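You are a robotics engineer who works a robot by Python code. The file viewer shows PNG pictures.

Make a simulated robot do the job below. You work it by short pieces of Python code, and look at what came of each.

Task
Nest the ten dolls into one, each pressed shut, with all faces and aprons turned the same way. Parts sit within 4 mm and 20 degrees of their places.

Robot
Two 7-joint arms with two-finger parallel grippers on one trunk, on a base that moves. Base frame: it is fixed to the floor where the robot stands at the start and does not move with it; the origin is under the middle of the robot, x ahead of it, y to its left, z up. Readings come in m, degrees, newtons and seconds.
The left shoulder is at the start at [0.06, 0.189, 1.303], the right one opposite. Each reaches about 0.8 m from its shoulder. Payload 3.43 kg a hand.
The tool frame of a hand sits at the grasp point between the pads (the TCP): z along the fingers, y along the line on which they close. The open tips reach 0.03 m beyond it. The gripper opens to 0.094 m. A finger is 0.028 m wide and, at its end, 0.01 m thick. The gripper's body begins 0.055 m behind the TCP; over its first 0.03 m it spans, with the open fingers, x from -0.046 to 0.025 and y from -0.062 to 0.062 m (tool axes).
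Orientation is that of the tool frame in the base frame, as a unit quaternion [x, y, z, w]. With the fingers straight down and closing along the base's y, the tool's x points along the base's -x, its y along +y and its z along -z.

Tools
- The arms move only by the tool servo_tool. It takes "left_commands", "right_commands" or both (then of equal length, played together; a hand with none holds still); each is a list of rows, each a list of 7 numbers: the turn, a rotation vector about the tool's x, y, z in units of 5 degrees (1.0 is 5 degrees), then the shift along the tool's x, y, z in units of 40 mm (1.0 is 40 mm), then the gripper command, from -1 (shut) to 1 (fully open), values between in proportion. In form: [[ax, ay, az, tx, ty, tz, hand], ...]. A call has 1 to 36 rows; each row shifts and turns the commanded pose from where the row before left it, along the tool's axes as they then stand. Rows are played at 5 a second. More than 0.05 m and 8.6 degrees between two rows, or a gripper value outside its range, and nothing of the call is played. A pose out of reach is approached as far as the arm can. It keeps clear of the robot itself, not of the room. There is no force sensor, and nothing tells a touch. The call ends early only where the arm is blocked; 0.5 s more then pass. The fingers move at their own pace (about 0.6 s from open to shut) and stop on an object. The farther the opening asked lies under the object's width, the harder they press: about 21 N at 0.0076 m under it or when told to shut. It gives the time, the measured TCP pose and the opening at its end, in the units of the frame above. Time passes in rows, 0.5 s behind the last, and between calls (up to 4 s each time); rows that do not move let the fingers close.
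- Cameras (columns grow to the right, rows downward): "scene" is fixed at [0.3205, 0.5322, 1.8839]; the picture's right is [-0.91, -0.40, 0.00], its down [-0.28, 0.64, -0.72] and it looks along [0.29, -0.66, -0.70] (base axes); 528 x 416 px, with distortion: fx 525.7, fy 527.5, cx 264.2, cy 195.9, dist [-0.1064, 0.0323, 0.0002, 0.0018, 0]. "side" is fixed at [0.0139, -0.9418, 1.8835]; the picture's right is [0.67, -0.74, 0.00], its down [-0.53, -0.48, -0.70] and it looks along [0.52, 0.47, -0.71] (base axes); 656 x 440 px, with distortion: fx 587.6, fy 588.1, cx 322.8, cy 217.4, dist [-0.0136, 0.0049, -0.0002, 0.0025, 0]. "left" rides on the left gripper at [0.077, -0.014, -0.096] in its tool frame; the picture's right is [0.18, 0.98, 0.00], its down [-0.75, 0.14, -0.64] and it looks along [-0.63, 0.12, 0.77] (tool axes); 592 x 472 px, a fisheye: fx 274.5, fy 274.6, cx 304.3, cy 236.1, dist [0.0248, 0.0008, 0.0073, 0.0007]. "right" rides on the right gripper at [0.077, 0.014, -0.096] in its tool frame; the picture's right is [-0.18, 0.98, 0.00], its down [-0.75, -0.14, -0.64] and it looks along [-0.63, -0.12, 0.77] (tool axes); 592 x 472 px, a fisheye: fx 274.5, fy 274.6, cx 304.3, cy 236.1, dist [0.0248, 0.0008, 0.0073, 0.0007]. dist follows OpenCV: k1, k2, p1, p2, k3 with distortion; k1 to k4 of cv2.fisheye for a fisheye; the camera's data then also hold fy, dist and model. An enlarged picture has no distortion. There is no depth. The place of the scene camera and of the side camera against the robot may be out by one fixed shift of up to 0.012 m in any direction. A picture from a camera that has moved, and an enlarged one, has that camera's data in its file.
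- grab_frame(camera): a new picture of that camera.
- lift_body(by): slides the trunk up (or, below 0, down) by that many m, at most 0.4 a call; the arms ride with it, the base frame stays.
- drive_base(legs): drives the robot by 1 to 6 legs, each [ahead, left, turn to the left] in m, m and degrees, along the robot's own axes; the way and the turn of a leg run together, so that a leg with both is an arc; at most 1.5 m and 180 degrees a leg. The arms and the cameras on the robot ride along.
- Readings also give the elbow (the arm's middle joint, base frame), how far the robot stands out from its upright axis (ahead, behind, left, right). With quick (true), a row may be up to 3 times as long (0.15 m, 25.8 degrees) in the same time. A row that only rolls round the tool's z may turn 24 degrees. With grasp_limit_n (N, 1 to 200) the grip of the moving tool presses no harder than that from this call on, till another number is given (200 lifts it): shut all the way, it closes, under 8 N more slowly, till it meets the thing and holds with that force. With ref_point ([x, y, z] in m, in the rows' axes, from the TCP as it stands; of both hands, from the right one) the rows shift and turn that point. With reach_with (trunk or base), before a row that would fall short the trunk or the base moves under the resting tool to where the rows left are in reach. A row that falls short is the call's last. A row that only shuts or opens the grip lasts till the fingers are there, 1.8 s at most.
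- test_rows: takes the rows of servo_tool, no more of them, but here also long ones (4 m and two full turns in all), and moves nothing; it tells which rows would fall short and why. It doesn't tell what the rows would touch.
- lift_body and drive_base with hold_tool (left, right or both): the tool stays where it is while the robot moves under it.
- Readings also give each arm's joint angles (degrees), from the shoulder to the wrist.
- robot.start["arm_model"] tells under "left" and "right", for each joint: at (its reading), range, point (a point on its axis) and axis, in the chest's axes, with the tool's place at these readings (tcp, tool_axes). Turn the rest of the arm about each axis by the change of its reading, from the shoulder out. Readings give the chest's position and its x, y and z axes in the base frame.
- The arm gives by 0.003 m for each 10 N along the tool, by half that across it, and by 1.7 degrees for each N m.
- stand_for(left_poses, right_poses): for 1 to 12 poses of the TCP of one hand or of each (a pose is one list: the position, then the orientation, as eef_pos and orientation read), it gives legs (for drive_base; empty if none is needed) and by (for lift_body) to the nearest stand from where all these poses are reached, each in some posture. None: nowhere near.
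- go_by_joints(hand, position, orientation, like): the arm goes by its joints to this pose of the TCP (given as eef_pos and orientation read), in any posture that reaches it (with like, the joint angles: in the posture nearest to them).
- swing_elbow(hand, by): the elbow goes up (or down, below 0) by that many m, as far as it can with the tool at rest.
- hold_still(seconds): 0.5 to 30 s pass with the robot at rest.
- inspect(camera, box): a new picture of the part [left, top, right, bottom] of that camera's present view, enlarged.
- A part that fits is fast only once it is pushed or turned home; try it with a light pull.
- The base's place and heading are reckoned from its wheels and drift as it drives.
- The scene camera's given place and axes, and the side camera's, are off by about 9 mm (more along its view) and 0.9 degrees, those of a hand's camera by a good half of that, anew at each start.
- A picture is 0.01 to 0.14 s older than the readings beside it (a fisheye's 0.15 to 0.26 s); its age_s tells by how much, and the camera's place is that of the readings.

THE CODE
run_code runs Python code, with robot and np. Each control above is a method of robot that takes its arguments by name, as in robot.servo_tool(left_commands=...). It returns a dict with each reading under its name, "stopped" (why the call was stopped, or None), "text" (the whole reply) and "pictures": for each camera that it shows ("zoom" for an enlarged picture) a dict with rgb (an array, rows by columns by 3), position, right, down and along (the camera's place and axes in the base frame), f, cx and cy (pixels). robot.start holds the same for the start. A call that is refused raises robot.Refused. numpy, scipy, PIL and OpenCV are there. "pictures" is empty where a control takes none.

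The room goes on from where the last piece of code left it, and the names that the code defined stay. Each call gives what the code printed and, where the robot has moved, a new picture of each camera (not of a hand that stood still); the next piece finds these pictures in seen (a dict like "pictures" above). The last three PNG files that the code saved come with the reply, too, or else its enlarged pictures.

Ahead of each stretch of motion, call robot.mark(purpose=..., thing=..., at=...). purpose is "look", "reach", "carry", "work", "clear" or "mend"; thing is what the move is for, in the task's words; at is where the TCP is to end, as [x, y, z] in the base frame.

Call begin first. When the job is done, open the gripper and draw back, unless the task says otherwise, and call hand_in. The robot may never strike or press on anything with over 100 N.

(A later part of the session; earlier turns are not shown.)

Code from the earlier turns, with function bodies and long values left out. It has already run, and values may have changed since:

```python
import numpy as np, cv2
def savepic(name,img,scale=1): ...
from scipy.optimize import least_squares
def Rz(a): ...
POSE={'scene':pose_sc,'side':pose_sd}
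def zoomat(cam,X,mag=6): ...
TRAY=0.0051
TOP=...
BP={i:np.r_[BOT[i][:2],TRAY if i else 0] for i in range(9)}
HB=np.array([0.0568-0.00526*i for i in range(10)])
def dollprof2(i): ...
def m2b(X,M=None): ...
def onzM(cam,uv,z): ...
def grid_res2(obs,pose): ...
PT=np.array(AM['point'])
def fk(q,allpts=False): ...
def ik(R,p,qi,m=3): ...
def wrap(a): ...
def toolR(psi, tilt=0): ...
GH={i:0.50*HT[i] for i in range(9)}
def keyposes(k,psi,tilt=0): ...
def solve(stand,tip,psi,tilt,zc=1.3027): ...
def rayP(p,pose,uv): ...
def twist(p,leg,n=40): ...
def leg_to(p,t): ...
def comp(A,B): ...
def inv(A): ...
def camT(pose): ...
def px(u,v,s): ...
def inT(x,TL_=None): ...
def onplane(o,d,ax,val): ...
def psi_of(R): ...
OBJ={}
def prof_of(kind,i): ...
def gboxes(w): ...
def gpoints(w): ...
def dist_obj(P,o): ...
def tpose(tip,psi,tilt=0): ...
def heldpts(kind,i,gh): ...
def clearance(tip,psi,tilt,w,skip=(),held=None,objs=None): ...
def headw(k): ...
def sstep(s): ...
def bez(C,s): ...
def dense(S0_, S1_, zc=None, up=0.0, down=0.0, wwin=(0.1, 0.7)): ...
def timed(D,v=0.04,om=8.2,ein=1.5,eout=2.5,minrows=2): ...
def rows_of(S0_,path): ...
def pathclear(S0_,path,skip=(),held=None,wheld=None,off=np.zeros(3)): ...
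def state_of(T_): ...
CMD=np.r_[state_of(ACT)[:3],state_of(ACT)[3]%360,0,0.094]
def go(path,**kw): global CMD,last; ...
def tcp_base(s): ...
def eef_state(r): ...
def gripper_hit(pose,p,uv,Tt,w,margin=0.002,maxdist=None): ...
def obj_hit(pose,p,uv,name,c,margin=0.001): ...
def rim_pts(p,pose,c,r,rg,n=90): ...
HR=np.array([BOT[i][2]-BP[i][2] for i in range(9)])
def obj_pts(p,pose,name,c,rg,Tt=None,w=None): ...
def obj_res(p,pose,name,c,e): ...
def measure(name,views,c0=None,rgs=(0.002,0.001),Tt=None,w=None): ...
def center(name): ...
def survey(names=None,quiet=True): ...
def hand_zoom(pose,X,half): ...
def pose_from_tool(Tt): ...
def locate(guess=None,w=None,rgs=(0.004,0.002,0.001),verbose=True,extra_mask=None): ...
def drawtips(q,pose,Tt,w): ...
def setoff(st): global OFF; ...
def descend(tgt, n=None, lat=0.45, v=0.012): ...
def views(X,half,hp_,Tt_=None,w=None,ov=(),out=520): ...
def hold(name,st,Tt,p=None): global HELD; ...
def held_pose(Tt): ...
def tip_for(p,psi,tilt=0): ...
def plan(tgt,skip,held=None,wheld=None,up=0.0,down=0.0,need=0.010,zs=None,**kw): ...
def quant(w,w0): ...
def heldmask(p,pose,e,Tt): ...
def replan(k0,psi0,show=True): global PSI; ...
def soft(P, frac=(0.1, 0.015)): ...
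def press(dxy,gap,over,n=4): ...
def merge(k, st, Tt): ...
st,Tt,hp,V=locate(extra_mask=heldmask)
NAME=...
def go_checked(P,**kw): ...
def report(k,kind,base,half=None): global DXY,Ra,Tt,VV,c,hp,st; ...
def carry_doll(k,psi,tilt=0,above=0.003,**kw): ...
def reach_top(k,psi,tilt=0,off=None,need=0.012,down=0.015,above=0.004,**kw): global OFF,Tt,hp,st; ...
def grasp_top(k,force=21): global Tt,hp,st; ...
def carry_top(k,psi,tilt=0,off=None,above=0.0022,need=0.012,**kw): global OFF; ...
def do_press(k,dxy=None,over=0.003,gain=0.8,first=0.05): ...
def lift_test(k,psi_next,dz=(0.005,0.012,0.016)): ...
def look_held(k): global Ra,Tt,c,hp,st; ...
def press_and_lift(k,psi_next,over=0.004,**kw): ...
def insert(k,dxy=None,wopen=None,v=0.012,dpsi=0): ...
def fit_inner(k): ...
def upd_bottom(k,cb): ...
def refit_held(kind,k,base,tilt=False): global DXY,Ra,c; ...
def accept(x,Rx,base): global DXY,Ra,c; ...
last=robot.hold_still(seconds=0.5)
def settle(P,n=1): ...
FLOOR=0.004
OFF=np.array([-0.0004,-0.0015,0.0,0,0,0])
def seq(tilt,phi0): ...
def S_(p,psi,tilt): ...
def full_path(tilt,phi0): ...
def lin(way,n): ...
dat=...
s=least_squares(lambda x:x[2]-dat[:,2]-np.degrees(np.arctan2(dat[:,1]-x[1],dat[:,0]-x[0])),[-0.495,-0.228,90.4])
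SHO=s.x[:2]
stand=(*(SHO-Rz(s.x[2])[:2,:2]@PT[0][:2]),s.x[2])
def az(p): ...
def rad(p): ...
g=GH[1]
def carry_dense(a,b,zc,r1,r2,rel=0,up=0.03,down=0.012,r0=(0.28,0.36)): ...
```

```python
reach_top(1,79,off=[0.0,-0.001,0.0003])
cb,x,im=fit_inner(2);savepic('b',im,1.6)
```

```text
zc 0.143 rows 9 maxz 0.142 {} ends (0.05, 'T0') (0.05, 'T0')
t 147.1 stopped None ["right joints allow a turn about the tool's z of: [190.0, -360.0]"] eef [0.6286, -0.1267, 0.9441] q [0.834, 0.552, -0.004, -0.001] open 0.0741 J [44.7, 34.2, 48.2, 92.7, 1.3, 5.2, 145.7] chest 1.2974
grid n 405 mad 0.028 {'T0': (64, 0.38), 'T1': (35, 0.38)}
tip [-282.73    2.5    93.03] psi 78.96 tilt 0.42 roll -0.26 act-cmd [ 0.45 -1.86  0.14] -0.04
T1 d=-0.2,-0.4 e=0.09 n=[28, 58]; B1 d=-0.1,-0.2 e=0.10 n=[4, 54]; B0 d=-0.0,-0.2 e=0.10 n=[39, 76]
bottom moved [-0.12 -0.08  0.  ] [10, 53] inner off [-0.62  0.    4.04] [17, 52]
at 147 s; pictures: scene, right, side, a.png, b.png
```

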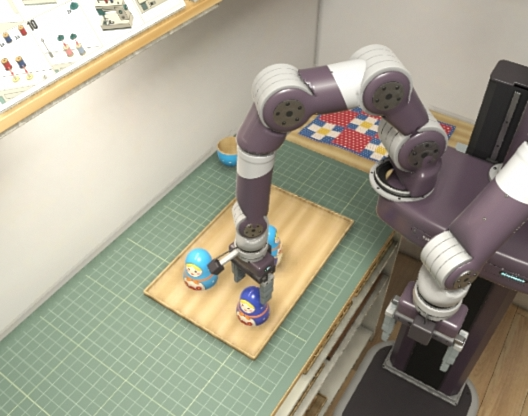

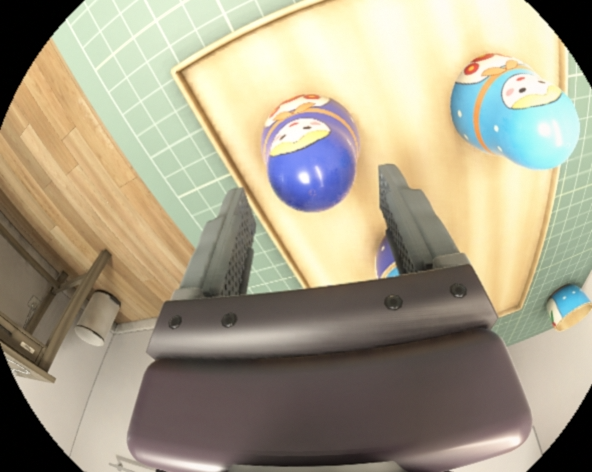

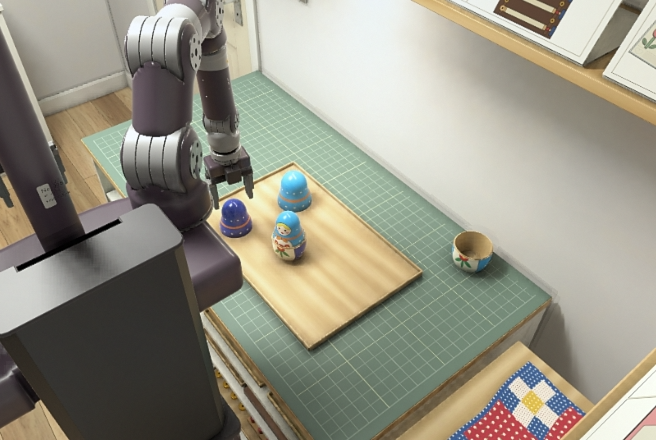

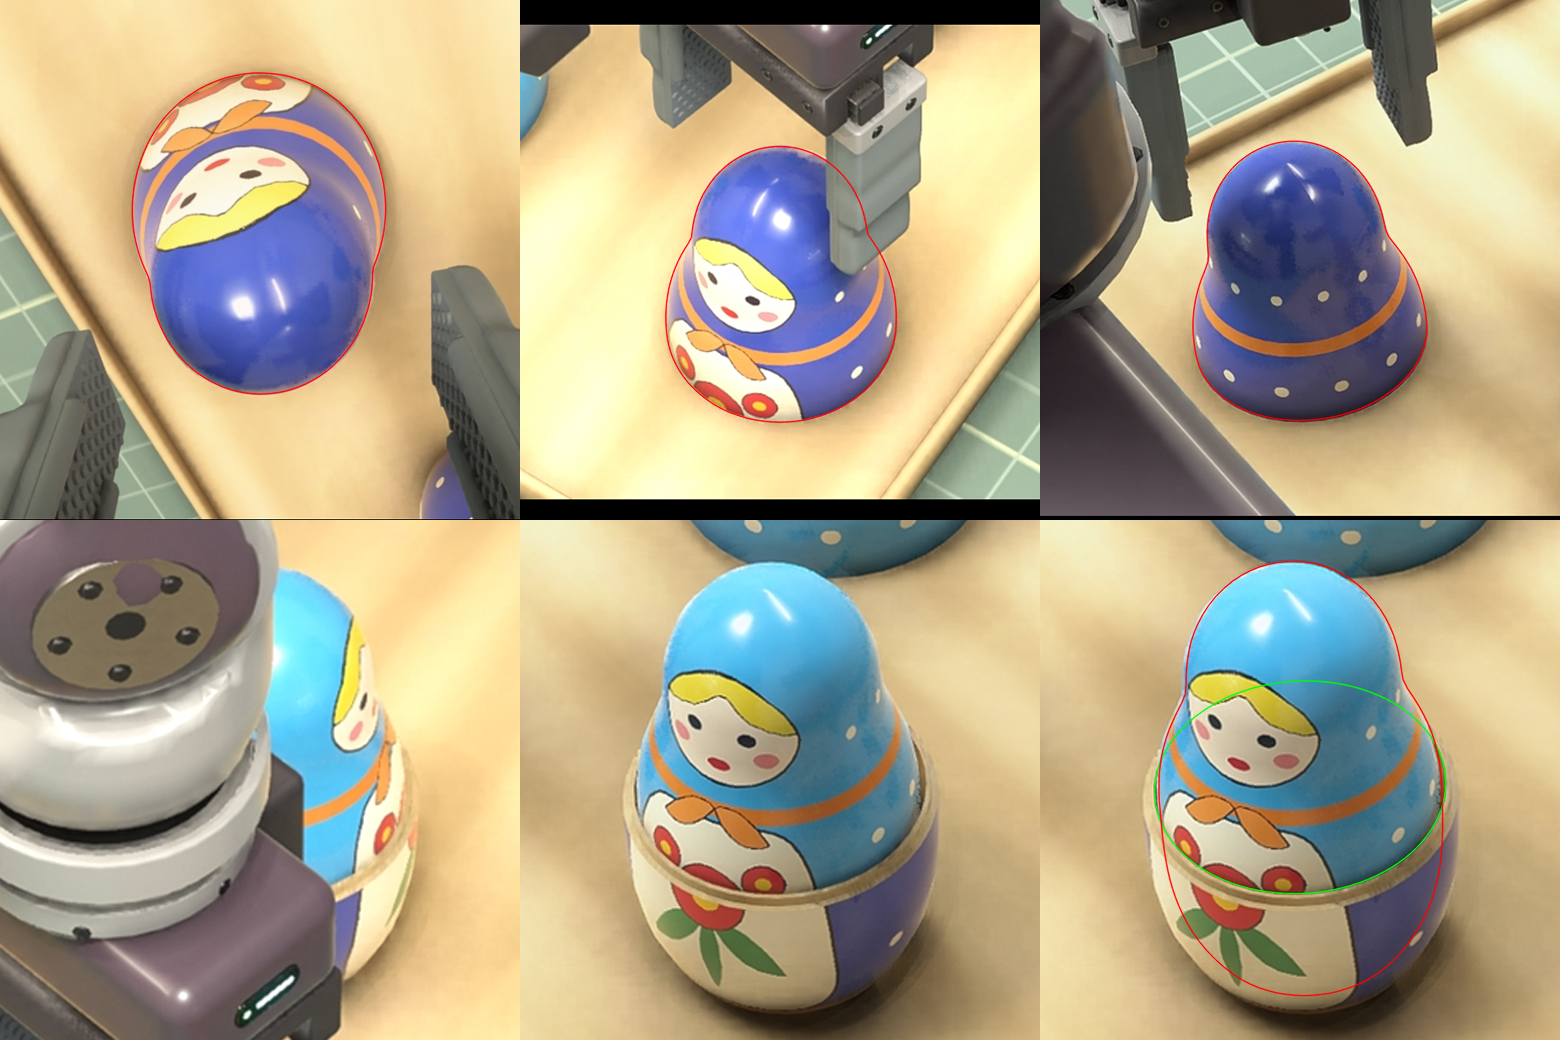

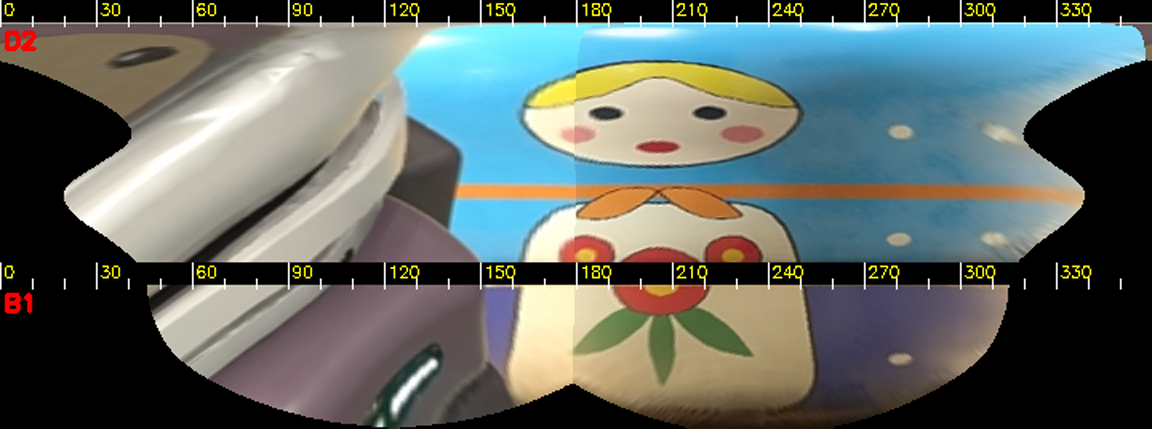

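```python
def inner_clear(P,k):
    Q=np.vstack([np.linspace(P[i],P[i+1],4)[:-1] for i in range(len(P)-1)]);hpnt=heldpts('top',k,GH[k]);out=[]
    for s_ in Q:
        t_=s_[:3]+OFF[:3]
        if np.linalg.norm(t_[:2]-BP[k][:2])>0.008:out.append(min(dist_obj(hpnt+t_,OBJ['D%d'%(k+1)]),dist_obj(hpnt+t_,OBJ['B%d'%k])))
    return min(out)
_plan=plan
def plan(tgt,skip,held=None,*a,**kw):
    P=_plan(tgt,skip,held,*a,**kw)
    if held is not None and HELD['name'][0]=='T':
        ic=inner_clear(P,int(HELD['name'][1]));print('clear of the inner doll',ic);assert ic>0.008
    return P
grasp_top(1,21)
carry_top(1,195,off=[0.0,-0.0017,0.0003],up=0.06,above=0.003)
x,Rx=refit_held('top',1,BP[1]+[0,0,HB[1]])
```

```text
t 149.4 stopped None ["right joints allow a turn about the tool's z of: [180.0, -360.0]"] eef [0.6262, -0.1257, 0.8963] q [0.834, 0.552, -0.003, -0.001] open 0.0607 J [44.3, 42.5, 50.6, 84.8, 0.6, 2.3, 146.8] chest 1.2978
opening 0.0607 head 0.062
grid n 228 mad 0.027 {}
tip [-284.35    3.23   47.57] psi 78.95 tilt 0.37 roll -0.12 act-cmd [-0.71 -1.98  0.56] -0.05
held rel (tool) mm [ 0.62  1.2  42.46]
zc 0.186 rows 21 maxz 0.184 {} ends (0.05, 'T0') (0.05, 'T0')
clear of the inner doll 0.01214171146043155
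[[-225.0, -144.0, 155.0, 195.0], [-225.0, -144.0, 127.0, 195.0], [-225.0, -144.0, 111.0, 195.0], [-225.0, -144.0, 105.0, 195.0], [-225.0, -144.0, 105.0, 195.0], [-225.0, -144.0, 105.0, 195.0], [-225.0, -144.0, 105.0, 195.0]]
t 154.7 stopped None ["right joints allow a turn about the tool's z of: [330.0, -330.0]"] eef [0.6552, -0.283, 0.9548] q [-0.026, 1.0, -0.001, -0.001] open 0.0607 J [75.5, 26.7, 53.7, 96.7, -1.0, 3.0, 1.3] chest 1.2951
grid n 612 mad 0.033 {'T0': (6, 0.11)}
tip [-224.63 -146.41  105.66] psi 194.98 tilt -0.04 roll -0.00 act-cmd [ 0.16 -2.46  0.66] -0.02
held minus target [ 0.13 -0.77  6.56]
refit shift (tool) [-1.31 -0.25  0.53] tilt [-0.  0.] [55, 63, 33] mad 0.29 minus target [ 1.46 -0.67  6.03]
at 155 s; pictures: scene, right, side, a.png, b.png
```

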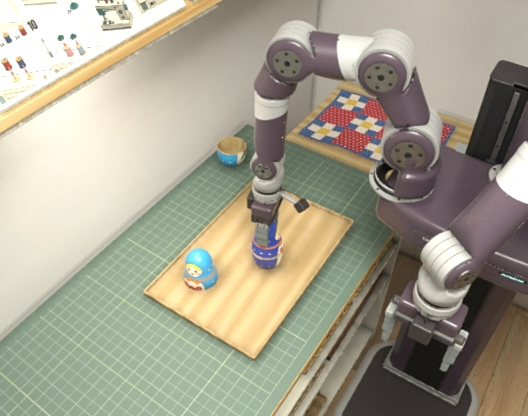

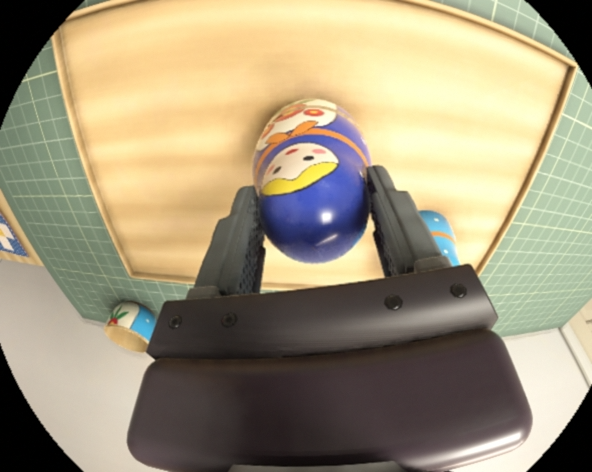

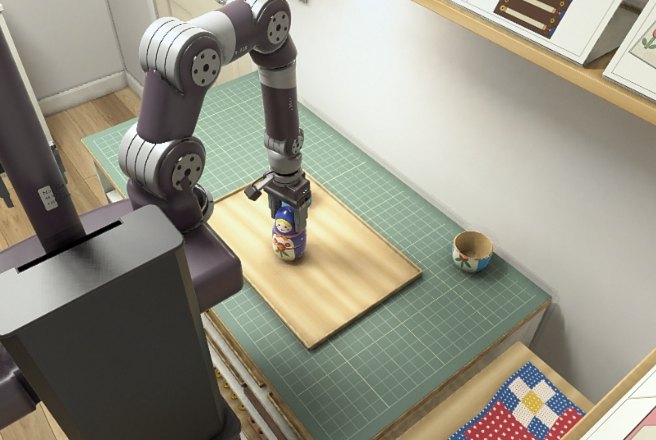

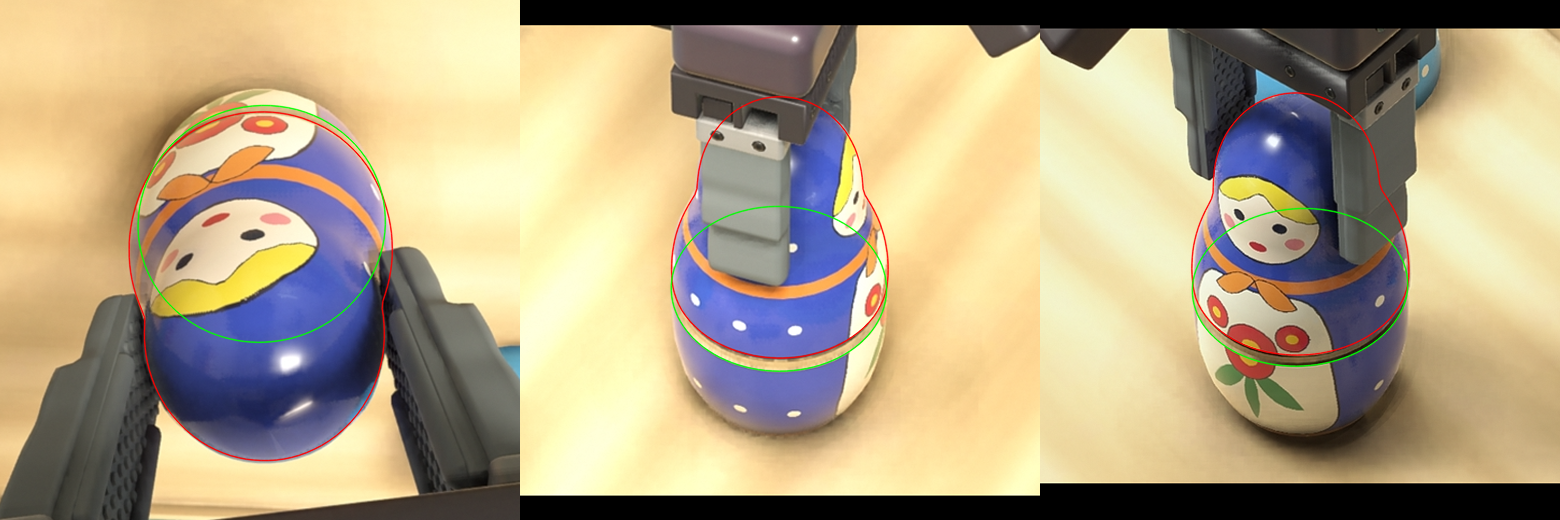

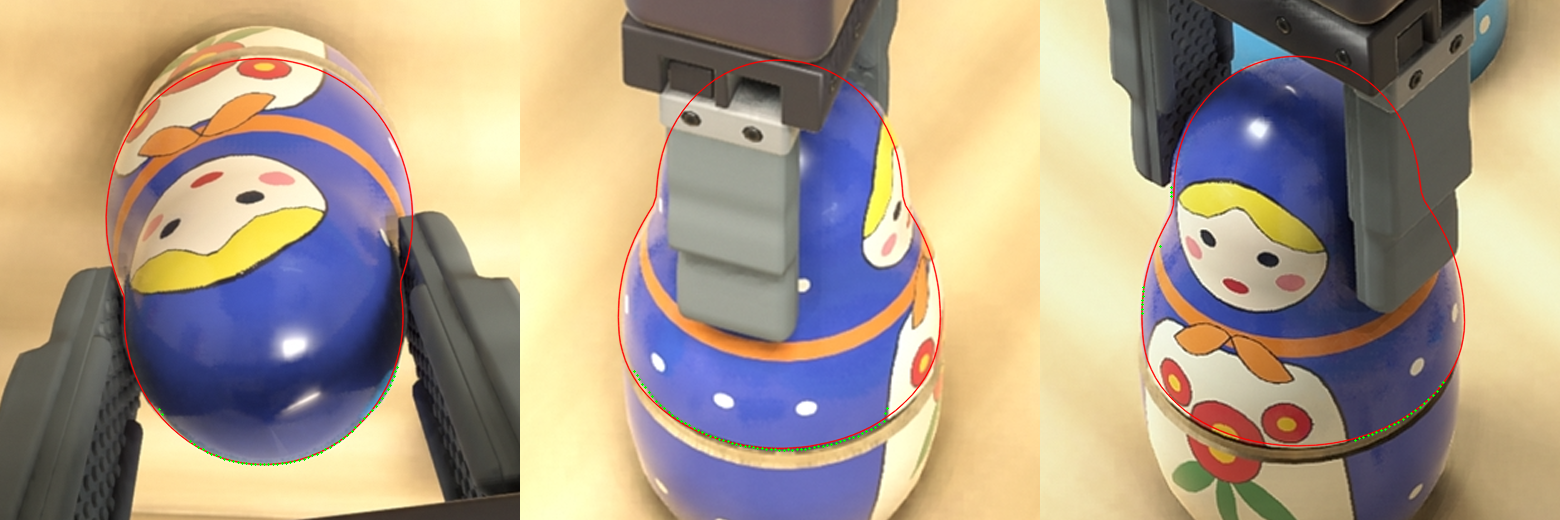

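```python
do_press(1,dxy=[-0.0003,0.0005],first=0.02,over=0.005)
```

```text
t 156.2 stopped None ["right joints allow a turn about the tool's z of: [330.0, -330.0]"] eef [0.655, -0.2829, 0.9473] q [-0.026, 1.0, -0.001, -0.002] open 0.0608 J [75.3, 26.6, 57.3, 92.9, -1.2, 3.6, 1.7] chest 1.2957
grid n 605 mad 0.030 {'T0': (7, 0.1)}
tip [-226.09 -145.84   98.68] psi 194.98 tilt -0.10 roll 0.01 act-cmd [-0.99 -2.39  5.24] -0.02
held minus target [-1.37 -0.2  -0.42]
at 156 s; pictures: scene, right, side, a.png
```

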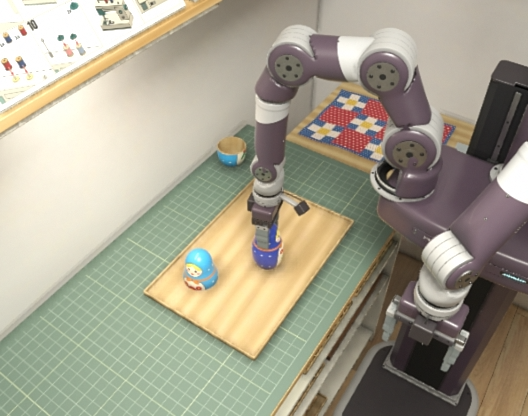

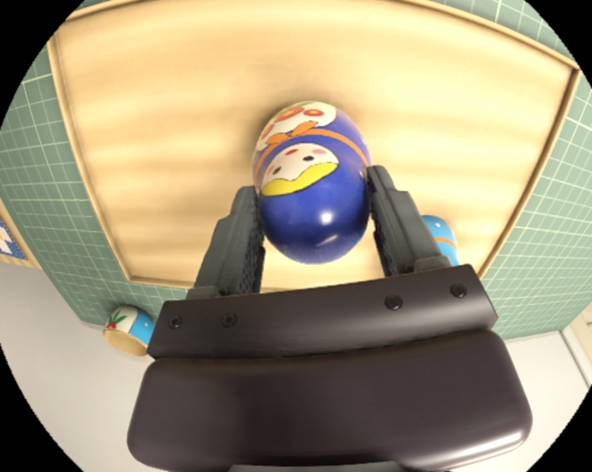

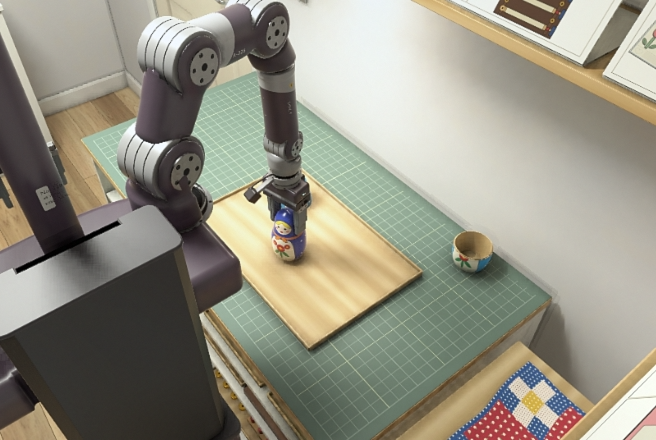

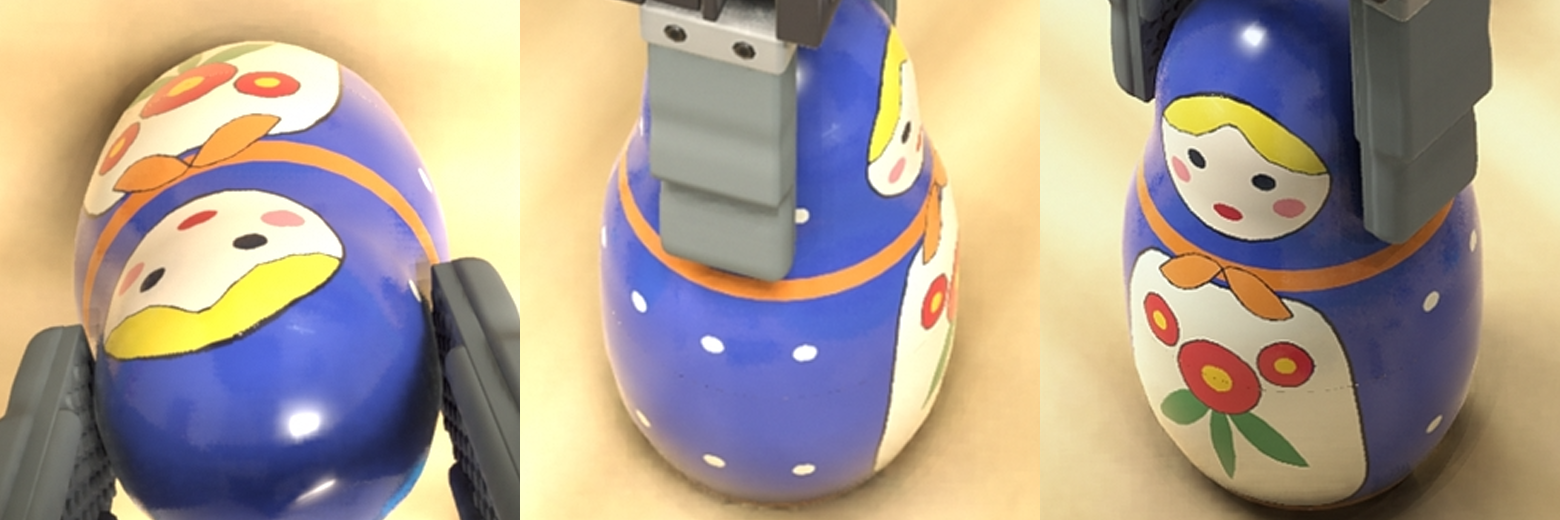

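```python
TILT=17
merge(1,st,Tt);OBJ['D1']['held']=False;OBJ['D1']['p'][2]=TRAY;print(OBJ['D1']['p'])
OFF=np.array([-0.0007,-0.0023,0.0005,0,0,0])
a=np.r_[OBJ['D1']['p']+[0.0004,0,HB[1]+GH[1]],195,TILT,0.076]-OFF
r1=CMD.copy();r1[2]=a[2];r2=r1.copy();r2[5]=0.076
P=np.vstack([r1,r2]+[r2+(a-r2)*s_ for s_ in (0.15,0.5,0.85,1.0)])
b=S_(BP[0]+[0,0,HR[0]+0.006+HB[1]+GH[1]],183,TILT)
for rel in (-5,-3,-1.5,0,1.5):
    Q=np.vstack([P,timed(carry_dense(a,b,0.185,0.52,0.615,rel)),S_(BP[0]+[0,0,FLOOR+HB[1]+GH[1]],183,TILT)])
    print(rel,len(Q),robot.test_rows(right_commands=rows_of(CMD,Q))['text'][:120])
print(pathclear(r2,P[2:],skip=('D1',),off=OFF[:3]),clearance(a[:3]+OFF[:3],195,TILT,0.076))
robot.mark(purpose='reach',thing=NAME[1],at=tcp_base(a+OFF))
go_checked(settle(P,3))
st,Tt,hp,V=locate()
V=[(zoomat(c_,center('D1'),5),POSE[c_]) for c_ in POSE]+[(hand_zoom(hp,center('D1'),0.09),hp)]
cD,e,n=measure('D1',V,Tt=Tt,w=0.076);print('doll',(cD*1000).round(2),e,n,'tip-doll (tool)',(Tt[0].T@(st[:3]-cD-[0,0,HB[1]+GH[1]])*1000).round(2))
im,VV=views(center('D1')+[0,0,.01],0.085,hp,ov=[('sil',cD,dollprof2(1))]);savepic('a',im)
```

```text
[-0.22716732 -0.14610755  0.0051    ]
-5 23 right hand would fall short: row 16, 17, 18, 19, 20, 21, 22, 23 (row 16: joint 5 at its end (1 is at the shoulder); shor
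-3 23 right hand would fall short: row 16, 17, 18, 19, 20, 21, 22, 23 (row 16: joint 5 at its end (1 is at the shoulder); shor
-1.5 22 right hand would fall short: row 15, 16, 17, 18, 19, 20, 21, 22 (row 15: joint 5 at its end (1 is at the shoulder); shor
0 22 every row is in reach
1.5 22 right hand would fall short: row 15, 16, 17, 18, 19, 20, 21, 22 (row 15: joint 5 at its end (1 is at the shoulder); shor
{} (np.float64(0.006910197594815086), 'D1')
t 158.7 stopped None ["right joints allow a turn about the tool's z of: [170.0, -170.0]"] eef [0.6449, -0.2835, 0.9461] q [-0.026, 0.989, 0.005, 0.144] open 0.0759 J [75.5, 19.9, 68.1, 99.7, -0.2, -24.3, 0.4] chest 1.2956
grid n 621 mad 0.060 {'T0': (17, 1.14), 'D1': (18, 0.53)}
tip [-226.72 -146.33   98.99] psi 195.03 tilt 16.81 roll 0.16 act-cmd [-0.65 -2.52  0.8 ] 0.03
doll [-226.27 -145.77    5.1 ] 0.3625027593141573 [8, 0, 14] tip-doll (tool) [ 0.46 -0.43 -0.46]
at 159 s; pictures: scene, right, side, a.png
```

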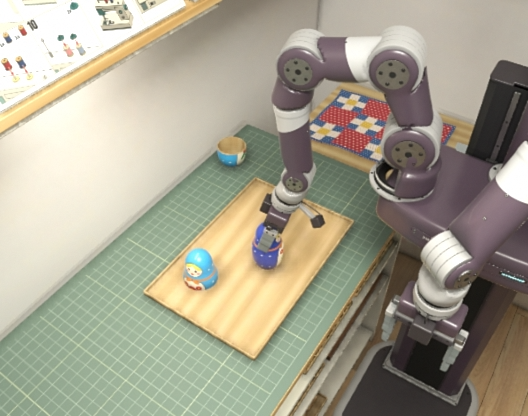

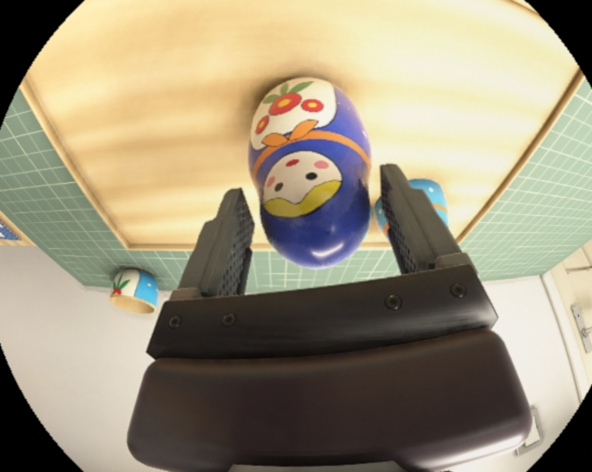

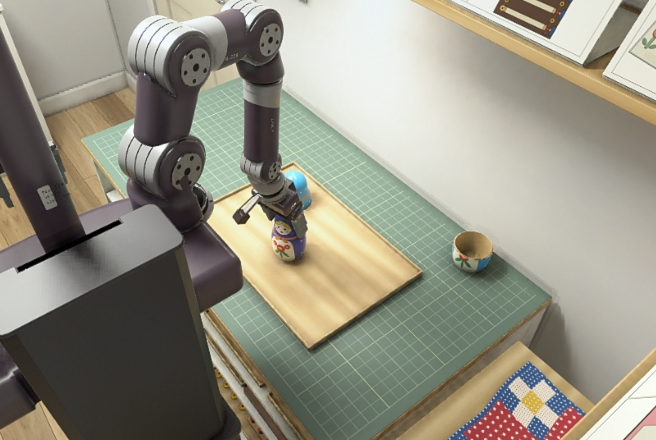

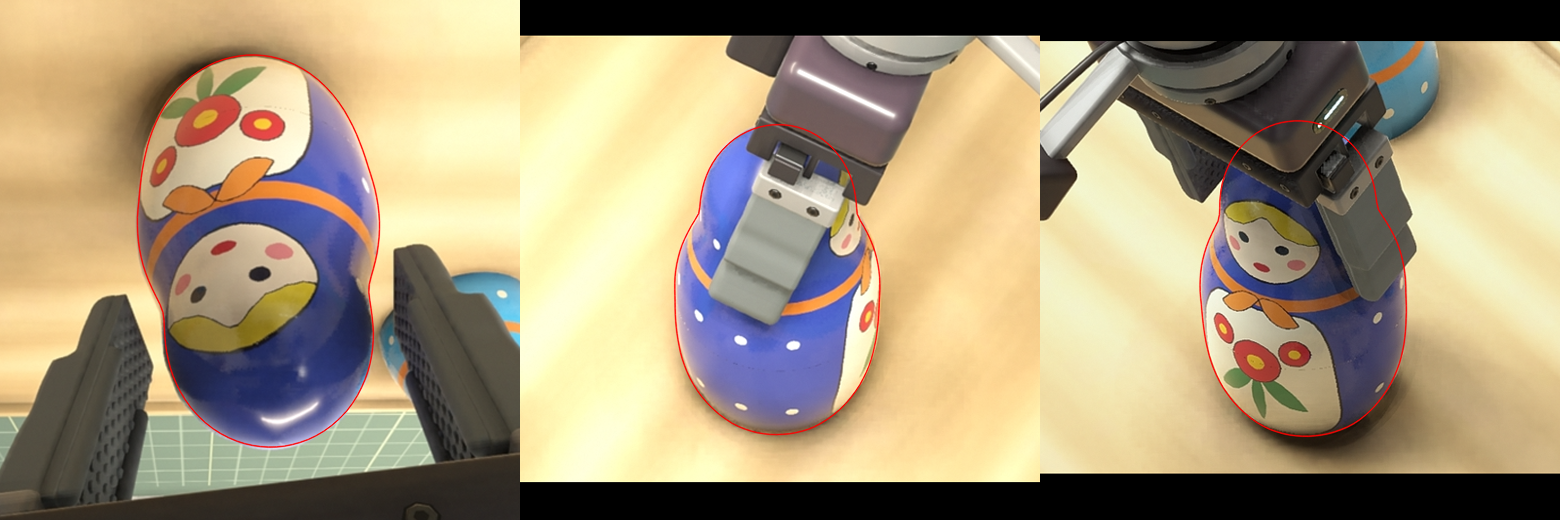

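```python
setoff(st)
def ok(P):
    t=robot.test_rows(right_commands=rows_of(CMD,P[:36]))['text'];return '+' if 'every row' in t else '.'
b=S_(BP[0]+[0,0,HR[0]+0.006+HB[1]+GH[1]],183,TILT);b[5]=CMD[5]
def carry_polar(a,b,zc,rel=0,s0=0.0,r1=0.52,r2=0.615,dip=0.0,up=0.03,rc=0.44):
    D=dense(a,b,zc,up,0.012);X=D[:,:2]+OFF[:2];ra,rb=rad(X[0]),rad(X[-1]);aa,ab=az(X[0]),az(X[-1])
    s_=np.linalg.norm(X-X[0],axis=1)/np.linalg.norm(X[-1]-X[0])
    if s0 is not None:
        rr=ra+(rb-ra)*(1-(1-s_)**(1.0 if s0==0 else 1.6));aa_=aa+(ab-aa)*(s_ if s0==0 else sstep((s_-s0)/(1-s0)))
        X=SHO+rr[:,None]*np.c_[np.cos(np.radians(aa_)),np.sin(np.radians(aa_))];D[:,:2]=X-OFF[:2]
    rr=rad(X);inpl=180+az(X)+rel;w0=sstep((rr-0.285)/0.06);w1=sstep((rr-r1)/(r2-r1))
    D[:,3]=(a[3]*(1-w0)+inpl*w0)*(1-w1)+b[3]*w1
    if dip:D[:,4]-=dip*np.where(rr<rc,sstep((rr-0.285)/(rc-0.285)),1-sstep((rr-rc)/(0.60-rc)))
    return D
rels=np.arange(-4,4.1,1)
for nm,kw,v in (('straight',dict(s0=None),0.04),('straight fast',dict(s0=None),0.048),('spiral',dict(s0=0),0.048),('radial',dict(s0=0.3),0.048),('radial slow',dict(s0=0.3),0.03),('dip6',dict(s0=None,dip=6,rc=0.42),0.045),('dip10',dict(s0=None,dip=10,rc=0.38),0.045)):
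    for zc in (0.185,0.24):
        print(nm,zc,''.join(ok(timed(carry_polar(CMD,b,zc,rel,**kw),v=v)) for rel in rels))
```

```text
straight 0.185 ..++++...
straight 0.24 ++++++...
straight fast 0.185 .+++++...
straight fast 0.24 +++++....
spiral 0.185 ...++....
spiral 0.24 ++.++....
radial 0.185 ...++....
radial 0.24 ...++....
radial slow 0.185 ....++...
radial slow 0.24 ....++...
dip6 0.185 ++++++...
dip6 0.24 ++++++...
dip10 0.185 +++++++..
dip10 0.24 ++++++...
at 159 s; pictures: scene, side
```

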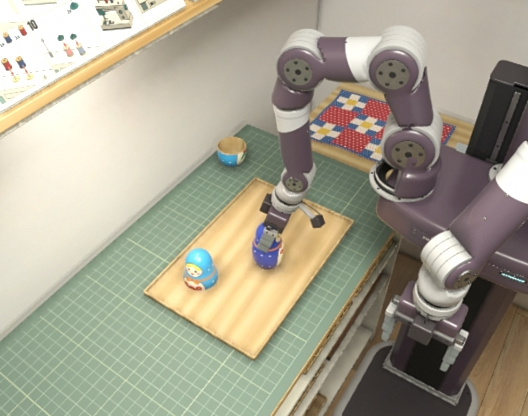

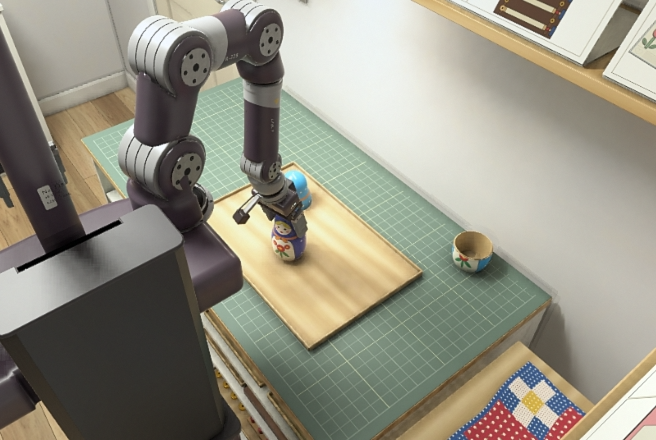

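```python
import inspect as _i
for n in ['HB','HT','HR','GH','WO','Rk','RIN','BP','TOP']:
    v=globals()[n]
    try: print(n,[np.round(v[k],4) for k in (0,1,2)])
    except Exception as e: print(n,v)
print(OBJ); print(HELD); print(cD); print(NAME)
print([headw(k) for k in (0,1,2)])
print(last['text'])
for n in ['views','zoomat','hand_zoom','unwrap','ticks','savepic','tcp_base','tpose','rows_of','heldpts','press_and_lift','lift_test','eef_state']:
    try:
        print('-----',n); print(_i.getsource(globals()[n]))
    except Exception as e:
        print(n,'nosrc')
```

```text
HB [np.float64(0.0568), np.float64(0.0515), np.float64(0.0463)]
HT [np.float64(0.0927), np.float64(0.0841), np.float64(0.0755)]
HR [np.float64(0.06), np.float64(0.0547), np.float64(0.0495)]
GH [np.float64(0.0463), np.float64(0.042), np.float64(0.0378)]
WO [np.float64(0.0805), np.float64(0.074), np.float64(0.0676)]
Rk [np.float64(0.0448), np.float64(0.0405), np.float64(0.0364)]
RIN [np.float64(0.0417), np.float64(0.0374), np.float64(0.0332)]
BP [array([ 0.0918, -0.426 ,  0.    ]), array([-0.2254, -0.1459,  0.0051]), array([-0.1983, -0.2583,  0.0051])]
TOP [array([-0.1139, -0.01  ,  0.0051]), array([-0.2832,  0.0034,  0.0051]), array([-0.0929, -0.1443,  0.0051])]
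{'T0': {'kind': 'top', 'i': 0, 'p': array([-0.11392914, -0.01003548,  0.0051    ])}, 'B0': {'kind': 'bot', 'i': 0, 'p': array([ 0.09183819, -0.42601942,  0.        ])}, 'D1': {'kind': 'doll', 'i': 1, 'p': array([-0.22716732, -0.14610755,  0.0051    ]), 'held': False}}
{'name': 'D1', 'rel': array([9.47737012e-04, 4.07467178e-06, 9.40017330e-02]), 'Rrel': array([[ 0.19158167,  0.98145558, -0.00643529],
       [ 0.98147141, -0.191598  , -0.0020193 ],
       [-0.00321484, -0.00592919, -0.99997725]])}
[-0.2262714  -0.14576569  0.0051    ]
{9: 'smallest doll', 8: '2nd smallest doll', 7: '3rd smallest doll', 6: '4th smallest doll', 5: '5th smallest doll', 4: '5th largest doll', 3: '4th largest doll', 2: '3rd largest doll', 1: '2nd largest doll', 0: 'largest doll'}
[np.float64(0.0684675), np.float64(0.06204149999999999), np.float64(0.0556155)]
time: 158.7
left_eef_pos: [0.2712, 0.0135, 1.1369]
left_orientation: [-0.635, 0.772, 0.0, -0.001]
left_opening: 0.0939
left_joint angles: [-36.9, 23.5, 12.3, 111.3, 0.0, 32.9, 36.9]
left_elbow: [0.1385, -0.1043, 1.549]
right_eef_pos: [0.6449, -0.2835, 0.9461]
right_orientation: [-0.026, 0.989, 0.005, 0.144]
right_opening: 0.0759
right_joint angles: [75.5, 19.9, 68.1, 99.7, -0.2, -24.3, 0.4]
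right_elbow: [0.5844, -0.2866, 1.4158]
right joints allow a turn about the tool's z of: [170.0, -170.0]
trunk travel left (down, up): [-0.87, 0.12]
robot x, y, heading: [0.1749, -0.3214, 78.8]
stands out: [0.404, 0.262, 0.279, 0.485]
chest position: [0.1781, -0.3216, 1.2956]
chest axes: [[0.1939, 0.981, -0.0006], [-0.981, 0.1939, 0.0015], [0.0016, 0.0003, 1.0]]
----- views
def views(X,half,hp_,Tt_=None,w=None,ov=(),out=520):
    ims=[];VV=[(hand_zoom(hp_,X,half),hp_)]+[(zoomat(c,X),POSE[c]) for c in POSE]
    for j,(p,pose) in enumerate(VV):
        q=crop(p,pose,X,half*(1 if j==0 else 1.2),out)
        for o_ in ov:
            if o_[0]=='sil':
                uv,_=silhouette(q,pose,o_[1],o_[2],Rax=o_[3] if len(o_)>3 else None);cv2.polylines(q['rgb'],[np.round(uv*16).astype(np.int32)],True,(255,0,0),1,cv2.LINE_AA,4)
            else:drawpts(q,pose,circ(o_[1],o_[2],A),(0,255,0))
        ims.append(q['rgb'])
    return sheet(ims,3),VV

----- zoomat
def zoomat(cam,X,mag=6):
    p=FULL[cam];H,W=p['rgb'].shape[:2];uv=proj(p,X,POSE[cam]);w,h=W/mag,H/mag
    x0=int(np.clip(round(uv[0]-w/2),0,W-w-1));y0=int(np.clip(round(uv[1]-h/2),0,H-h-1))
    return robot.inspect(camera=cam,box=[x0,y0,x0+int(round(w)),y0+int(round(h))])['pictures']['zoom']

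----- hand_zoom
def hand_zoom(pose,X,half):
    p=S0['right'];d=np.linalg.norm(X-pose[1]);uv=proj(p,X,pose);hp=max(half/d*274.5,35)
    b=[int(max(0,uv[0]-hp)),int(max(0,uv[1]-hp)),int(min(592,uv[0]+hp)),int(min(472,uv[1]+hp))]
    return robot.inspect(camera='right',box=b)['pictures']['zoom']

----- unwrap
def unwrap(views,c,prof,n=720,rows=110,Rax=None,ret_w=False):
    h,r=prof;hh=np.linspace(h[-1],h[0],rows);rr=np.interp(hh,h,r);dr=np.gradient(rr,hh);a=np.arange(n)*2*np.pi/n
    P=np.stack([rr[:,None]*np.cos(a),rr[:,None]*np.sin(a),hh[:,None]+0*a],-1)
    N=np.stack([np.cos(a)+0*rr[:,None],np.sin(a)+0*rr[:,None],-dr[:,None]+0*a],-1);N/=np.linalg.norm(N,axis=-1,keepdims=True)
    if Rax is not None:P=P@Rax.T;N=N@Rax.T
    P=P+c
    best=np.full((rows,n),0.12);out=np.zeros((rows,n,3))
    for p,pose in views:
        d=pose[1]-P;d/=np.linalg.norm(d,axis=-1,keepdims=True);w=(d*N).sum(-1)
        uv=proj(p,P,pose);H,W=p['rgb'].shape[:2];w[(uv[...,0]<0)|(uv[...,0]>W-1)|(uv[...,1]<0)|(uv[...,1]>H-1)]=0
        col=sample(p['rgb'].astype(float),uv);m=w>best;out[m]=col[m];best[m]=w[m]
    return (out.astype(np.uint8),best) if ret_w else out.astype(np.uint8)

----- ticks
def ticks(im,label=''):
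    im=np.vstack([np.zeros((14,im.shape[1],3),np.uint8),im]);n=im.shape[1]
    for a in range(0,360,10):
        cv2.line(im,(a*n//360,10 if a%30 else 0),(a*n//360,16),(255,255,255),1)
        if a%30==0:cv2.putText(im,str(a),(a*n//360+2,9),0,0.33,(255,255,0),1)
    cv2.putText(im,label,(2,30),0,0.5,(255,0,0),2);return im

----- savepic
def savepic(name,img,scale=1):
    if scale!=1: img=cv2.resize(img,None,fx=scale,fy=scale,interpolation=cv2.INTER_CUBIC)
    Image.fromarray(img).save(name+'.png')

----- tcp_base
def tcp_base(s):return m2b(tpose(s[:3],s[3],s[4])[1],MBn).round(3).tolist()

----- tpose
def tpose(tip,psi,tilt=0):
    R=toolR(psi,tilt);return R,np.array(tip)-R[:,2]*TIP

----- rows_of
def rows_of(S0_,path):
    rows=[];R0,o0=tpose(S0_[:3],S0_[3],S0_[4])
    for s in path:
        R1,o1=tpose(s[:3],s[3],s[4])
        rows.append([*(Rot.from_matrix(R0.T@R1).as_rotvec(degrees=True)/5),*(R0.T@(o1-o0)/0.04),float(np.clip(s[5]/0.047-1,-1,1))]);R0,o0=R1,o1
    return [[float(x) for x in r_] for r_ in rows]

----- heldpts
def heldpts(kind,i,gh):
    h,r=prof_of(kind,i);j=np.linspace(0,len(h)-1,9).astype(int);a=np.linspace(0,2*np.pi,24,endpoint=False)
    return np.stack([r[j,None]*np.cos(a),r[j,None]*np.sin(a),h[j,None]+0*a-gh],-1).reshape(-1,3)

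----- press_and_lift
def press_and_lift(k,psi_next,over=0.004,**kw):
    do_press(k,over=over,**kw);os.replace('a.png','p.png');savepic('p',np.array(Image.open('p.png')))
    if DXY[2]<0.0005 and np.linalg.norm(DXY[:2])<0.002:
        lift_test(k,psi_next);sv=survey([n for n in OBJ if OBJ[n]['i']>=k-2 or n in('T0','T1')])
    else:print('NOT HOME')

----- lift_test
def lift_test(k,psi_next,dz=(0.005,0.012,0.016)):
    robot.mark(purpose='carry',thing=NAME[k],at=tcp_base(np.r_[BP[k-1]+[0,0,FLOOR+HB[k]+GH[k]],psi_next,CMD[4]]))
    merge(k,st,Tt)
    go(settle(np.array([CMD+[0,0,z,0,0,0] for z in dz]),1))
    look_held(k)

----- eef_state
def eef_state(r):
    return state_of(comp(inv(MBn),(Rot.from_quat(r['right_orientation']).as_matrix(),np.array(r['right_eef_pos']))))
at 159 s; pictures: none, as the robot has not moved
```

```python
robot.mark(purpose='reach',thing=NAME[1],at=tcp_base(CMD+OFF))
go(np.r_[CMD[:5],0],grasp_limit_n=21)
print(last['right_opening'],headw(1))
OBJ['D1']['p']=cD.copy();OBJ['D1']['held']=True
st,Tt,hp,V=locate();hold('D1',st,Tt);setoff(st)
report(1,'doll',cD)
x,Rx=refit_held('doll',1,cD,tilt=True)
```

```text
t 159.7 stopped None ["right joints allow a turn about the tool's z of: [170.0, -170.0]"] eef [0.6446, -0.2836, 0.9465] q [-0.027, 0.989, 0.006, 0.147] open 0.0612 J [75.5, 19.7, 68.3, 99.8, -0.3, -24.8, 0.5] chest 1.2956
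0.0612 0.06204149999999999
grid n 618 mad 0.058 {'T0': (23, 0.27)}
tip [-226.73 -146.4    99.45] psi 195.04 tilt 17.09 roll 0.22 act-cmd [-0.66 -2.59  1.26] 0.04
held rel (tool) mm [27.14  0.14 90.36]
grid n 618 mad 0.059 {'T0': (29, 0.37)}
tip [-226.73 -146.4    99.45] psi 195.04 tilt 17.09 roll 0.22 act-cmd [-0.66 -2.59  1.26] 0.04
held minus target [ 0.  0. -0.]
refit shift (tool) [ 0.25 -3.18 -0.85] tilt [-1.4 -0.3] [19, 26, 4] mad 0.11 minus target [ 0.36 -3.19  0.73]
at 160 s; pictures: scene, right, side, a.png, b.png
```

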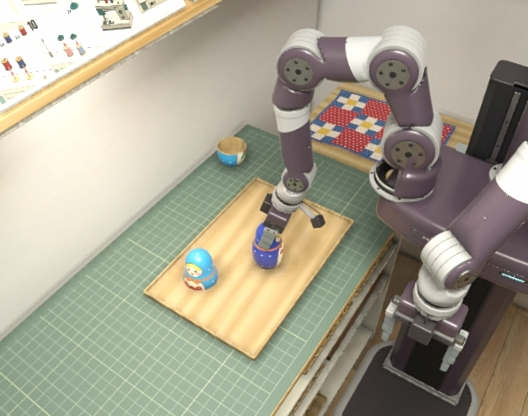

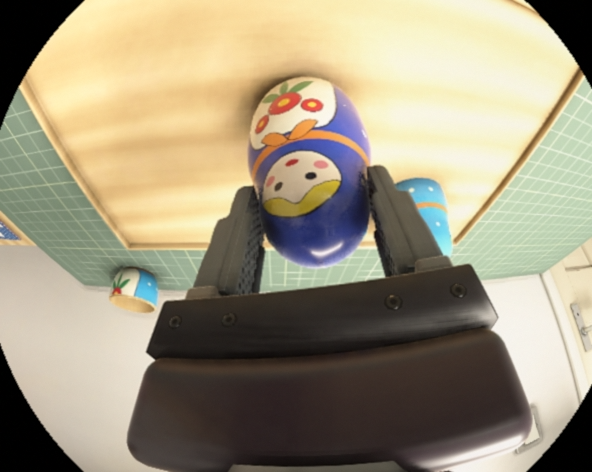

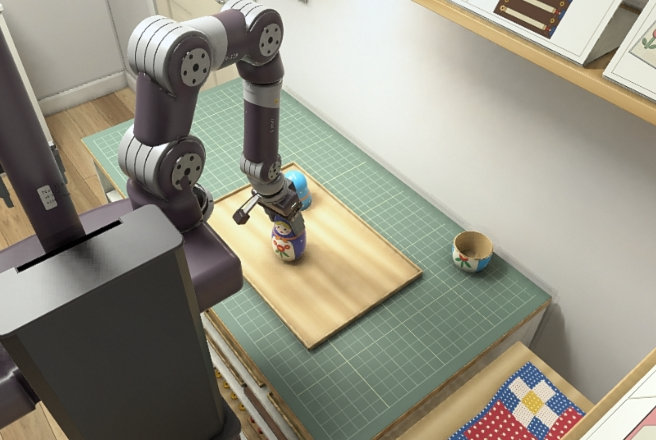

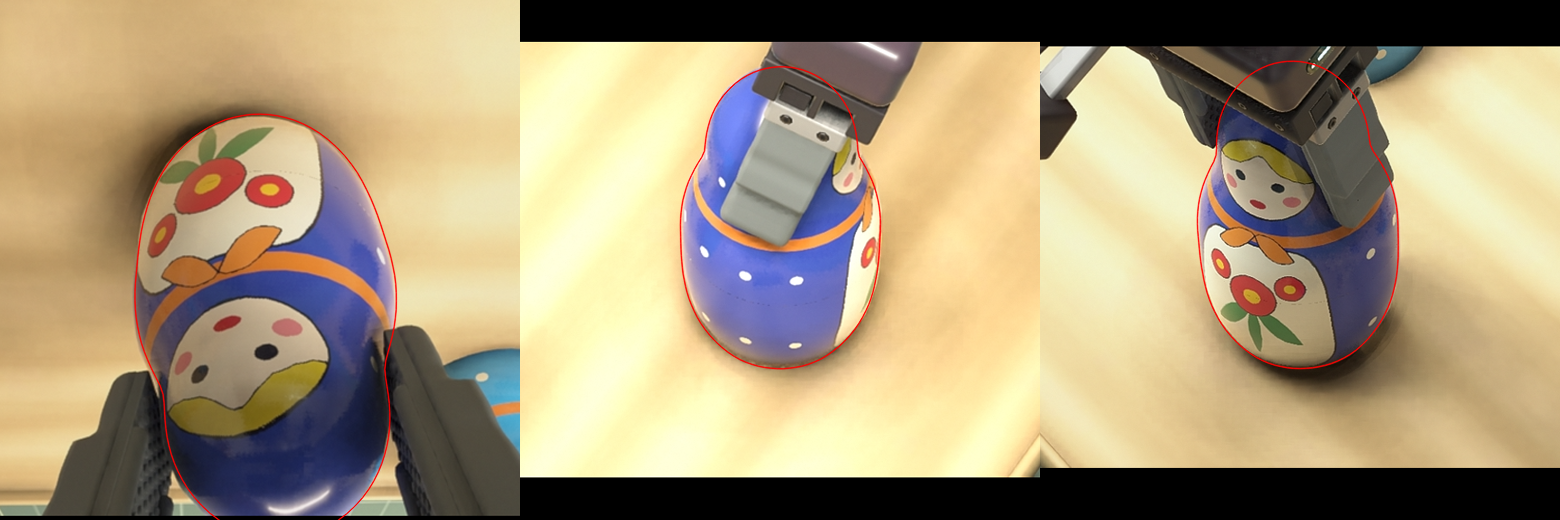

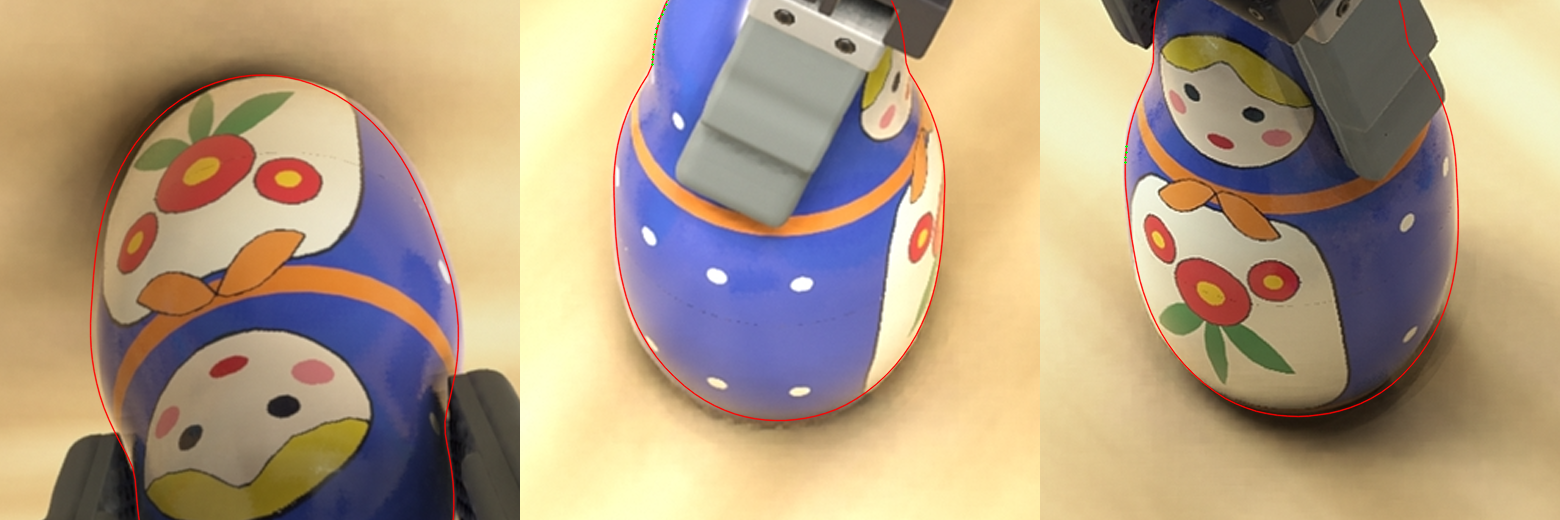

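```python
b=np.r_[tip_for(BP[0]+[0,0,FLOOR],183,17),183,17]
robot.mark(purpose='carry',thing=NAME[1],at=tcp_base(b))
go(settle(np.array([CMD+[0,0,z,0,0,0] for z in (0.004,0.010,0.014)]),2))
look_held(1)
```

```text
t 160.8 stopped None ["right joints allow a turn about the tool's z of: [170.0, -170.0]"] eef [0.6449, -0.2831, 0.9601] q [-0.027, 0.989, 0.006, 0.147] open 0.0611 J [75.6, 16.9, 67.2, 102.3, -0.4, -23.5, 0.5] chest 1.2956
grid n 621 mad 0.057 {'T0': (34, 0.45)}
tip [-226.26 -146.51  112.97] psi 195.03 tilt 17.09 roll 0.23 act-cmd [-0.19 -2.7   0.79] 0.03
underside at 13.523515059497386
at 161 s; pictures: scene, right, side, a.png
```

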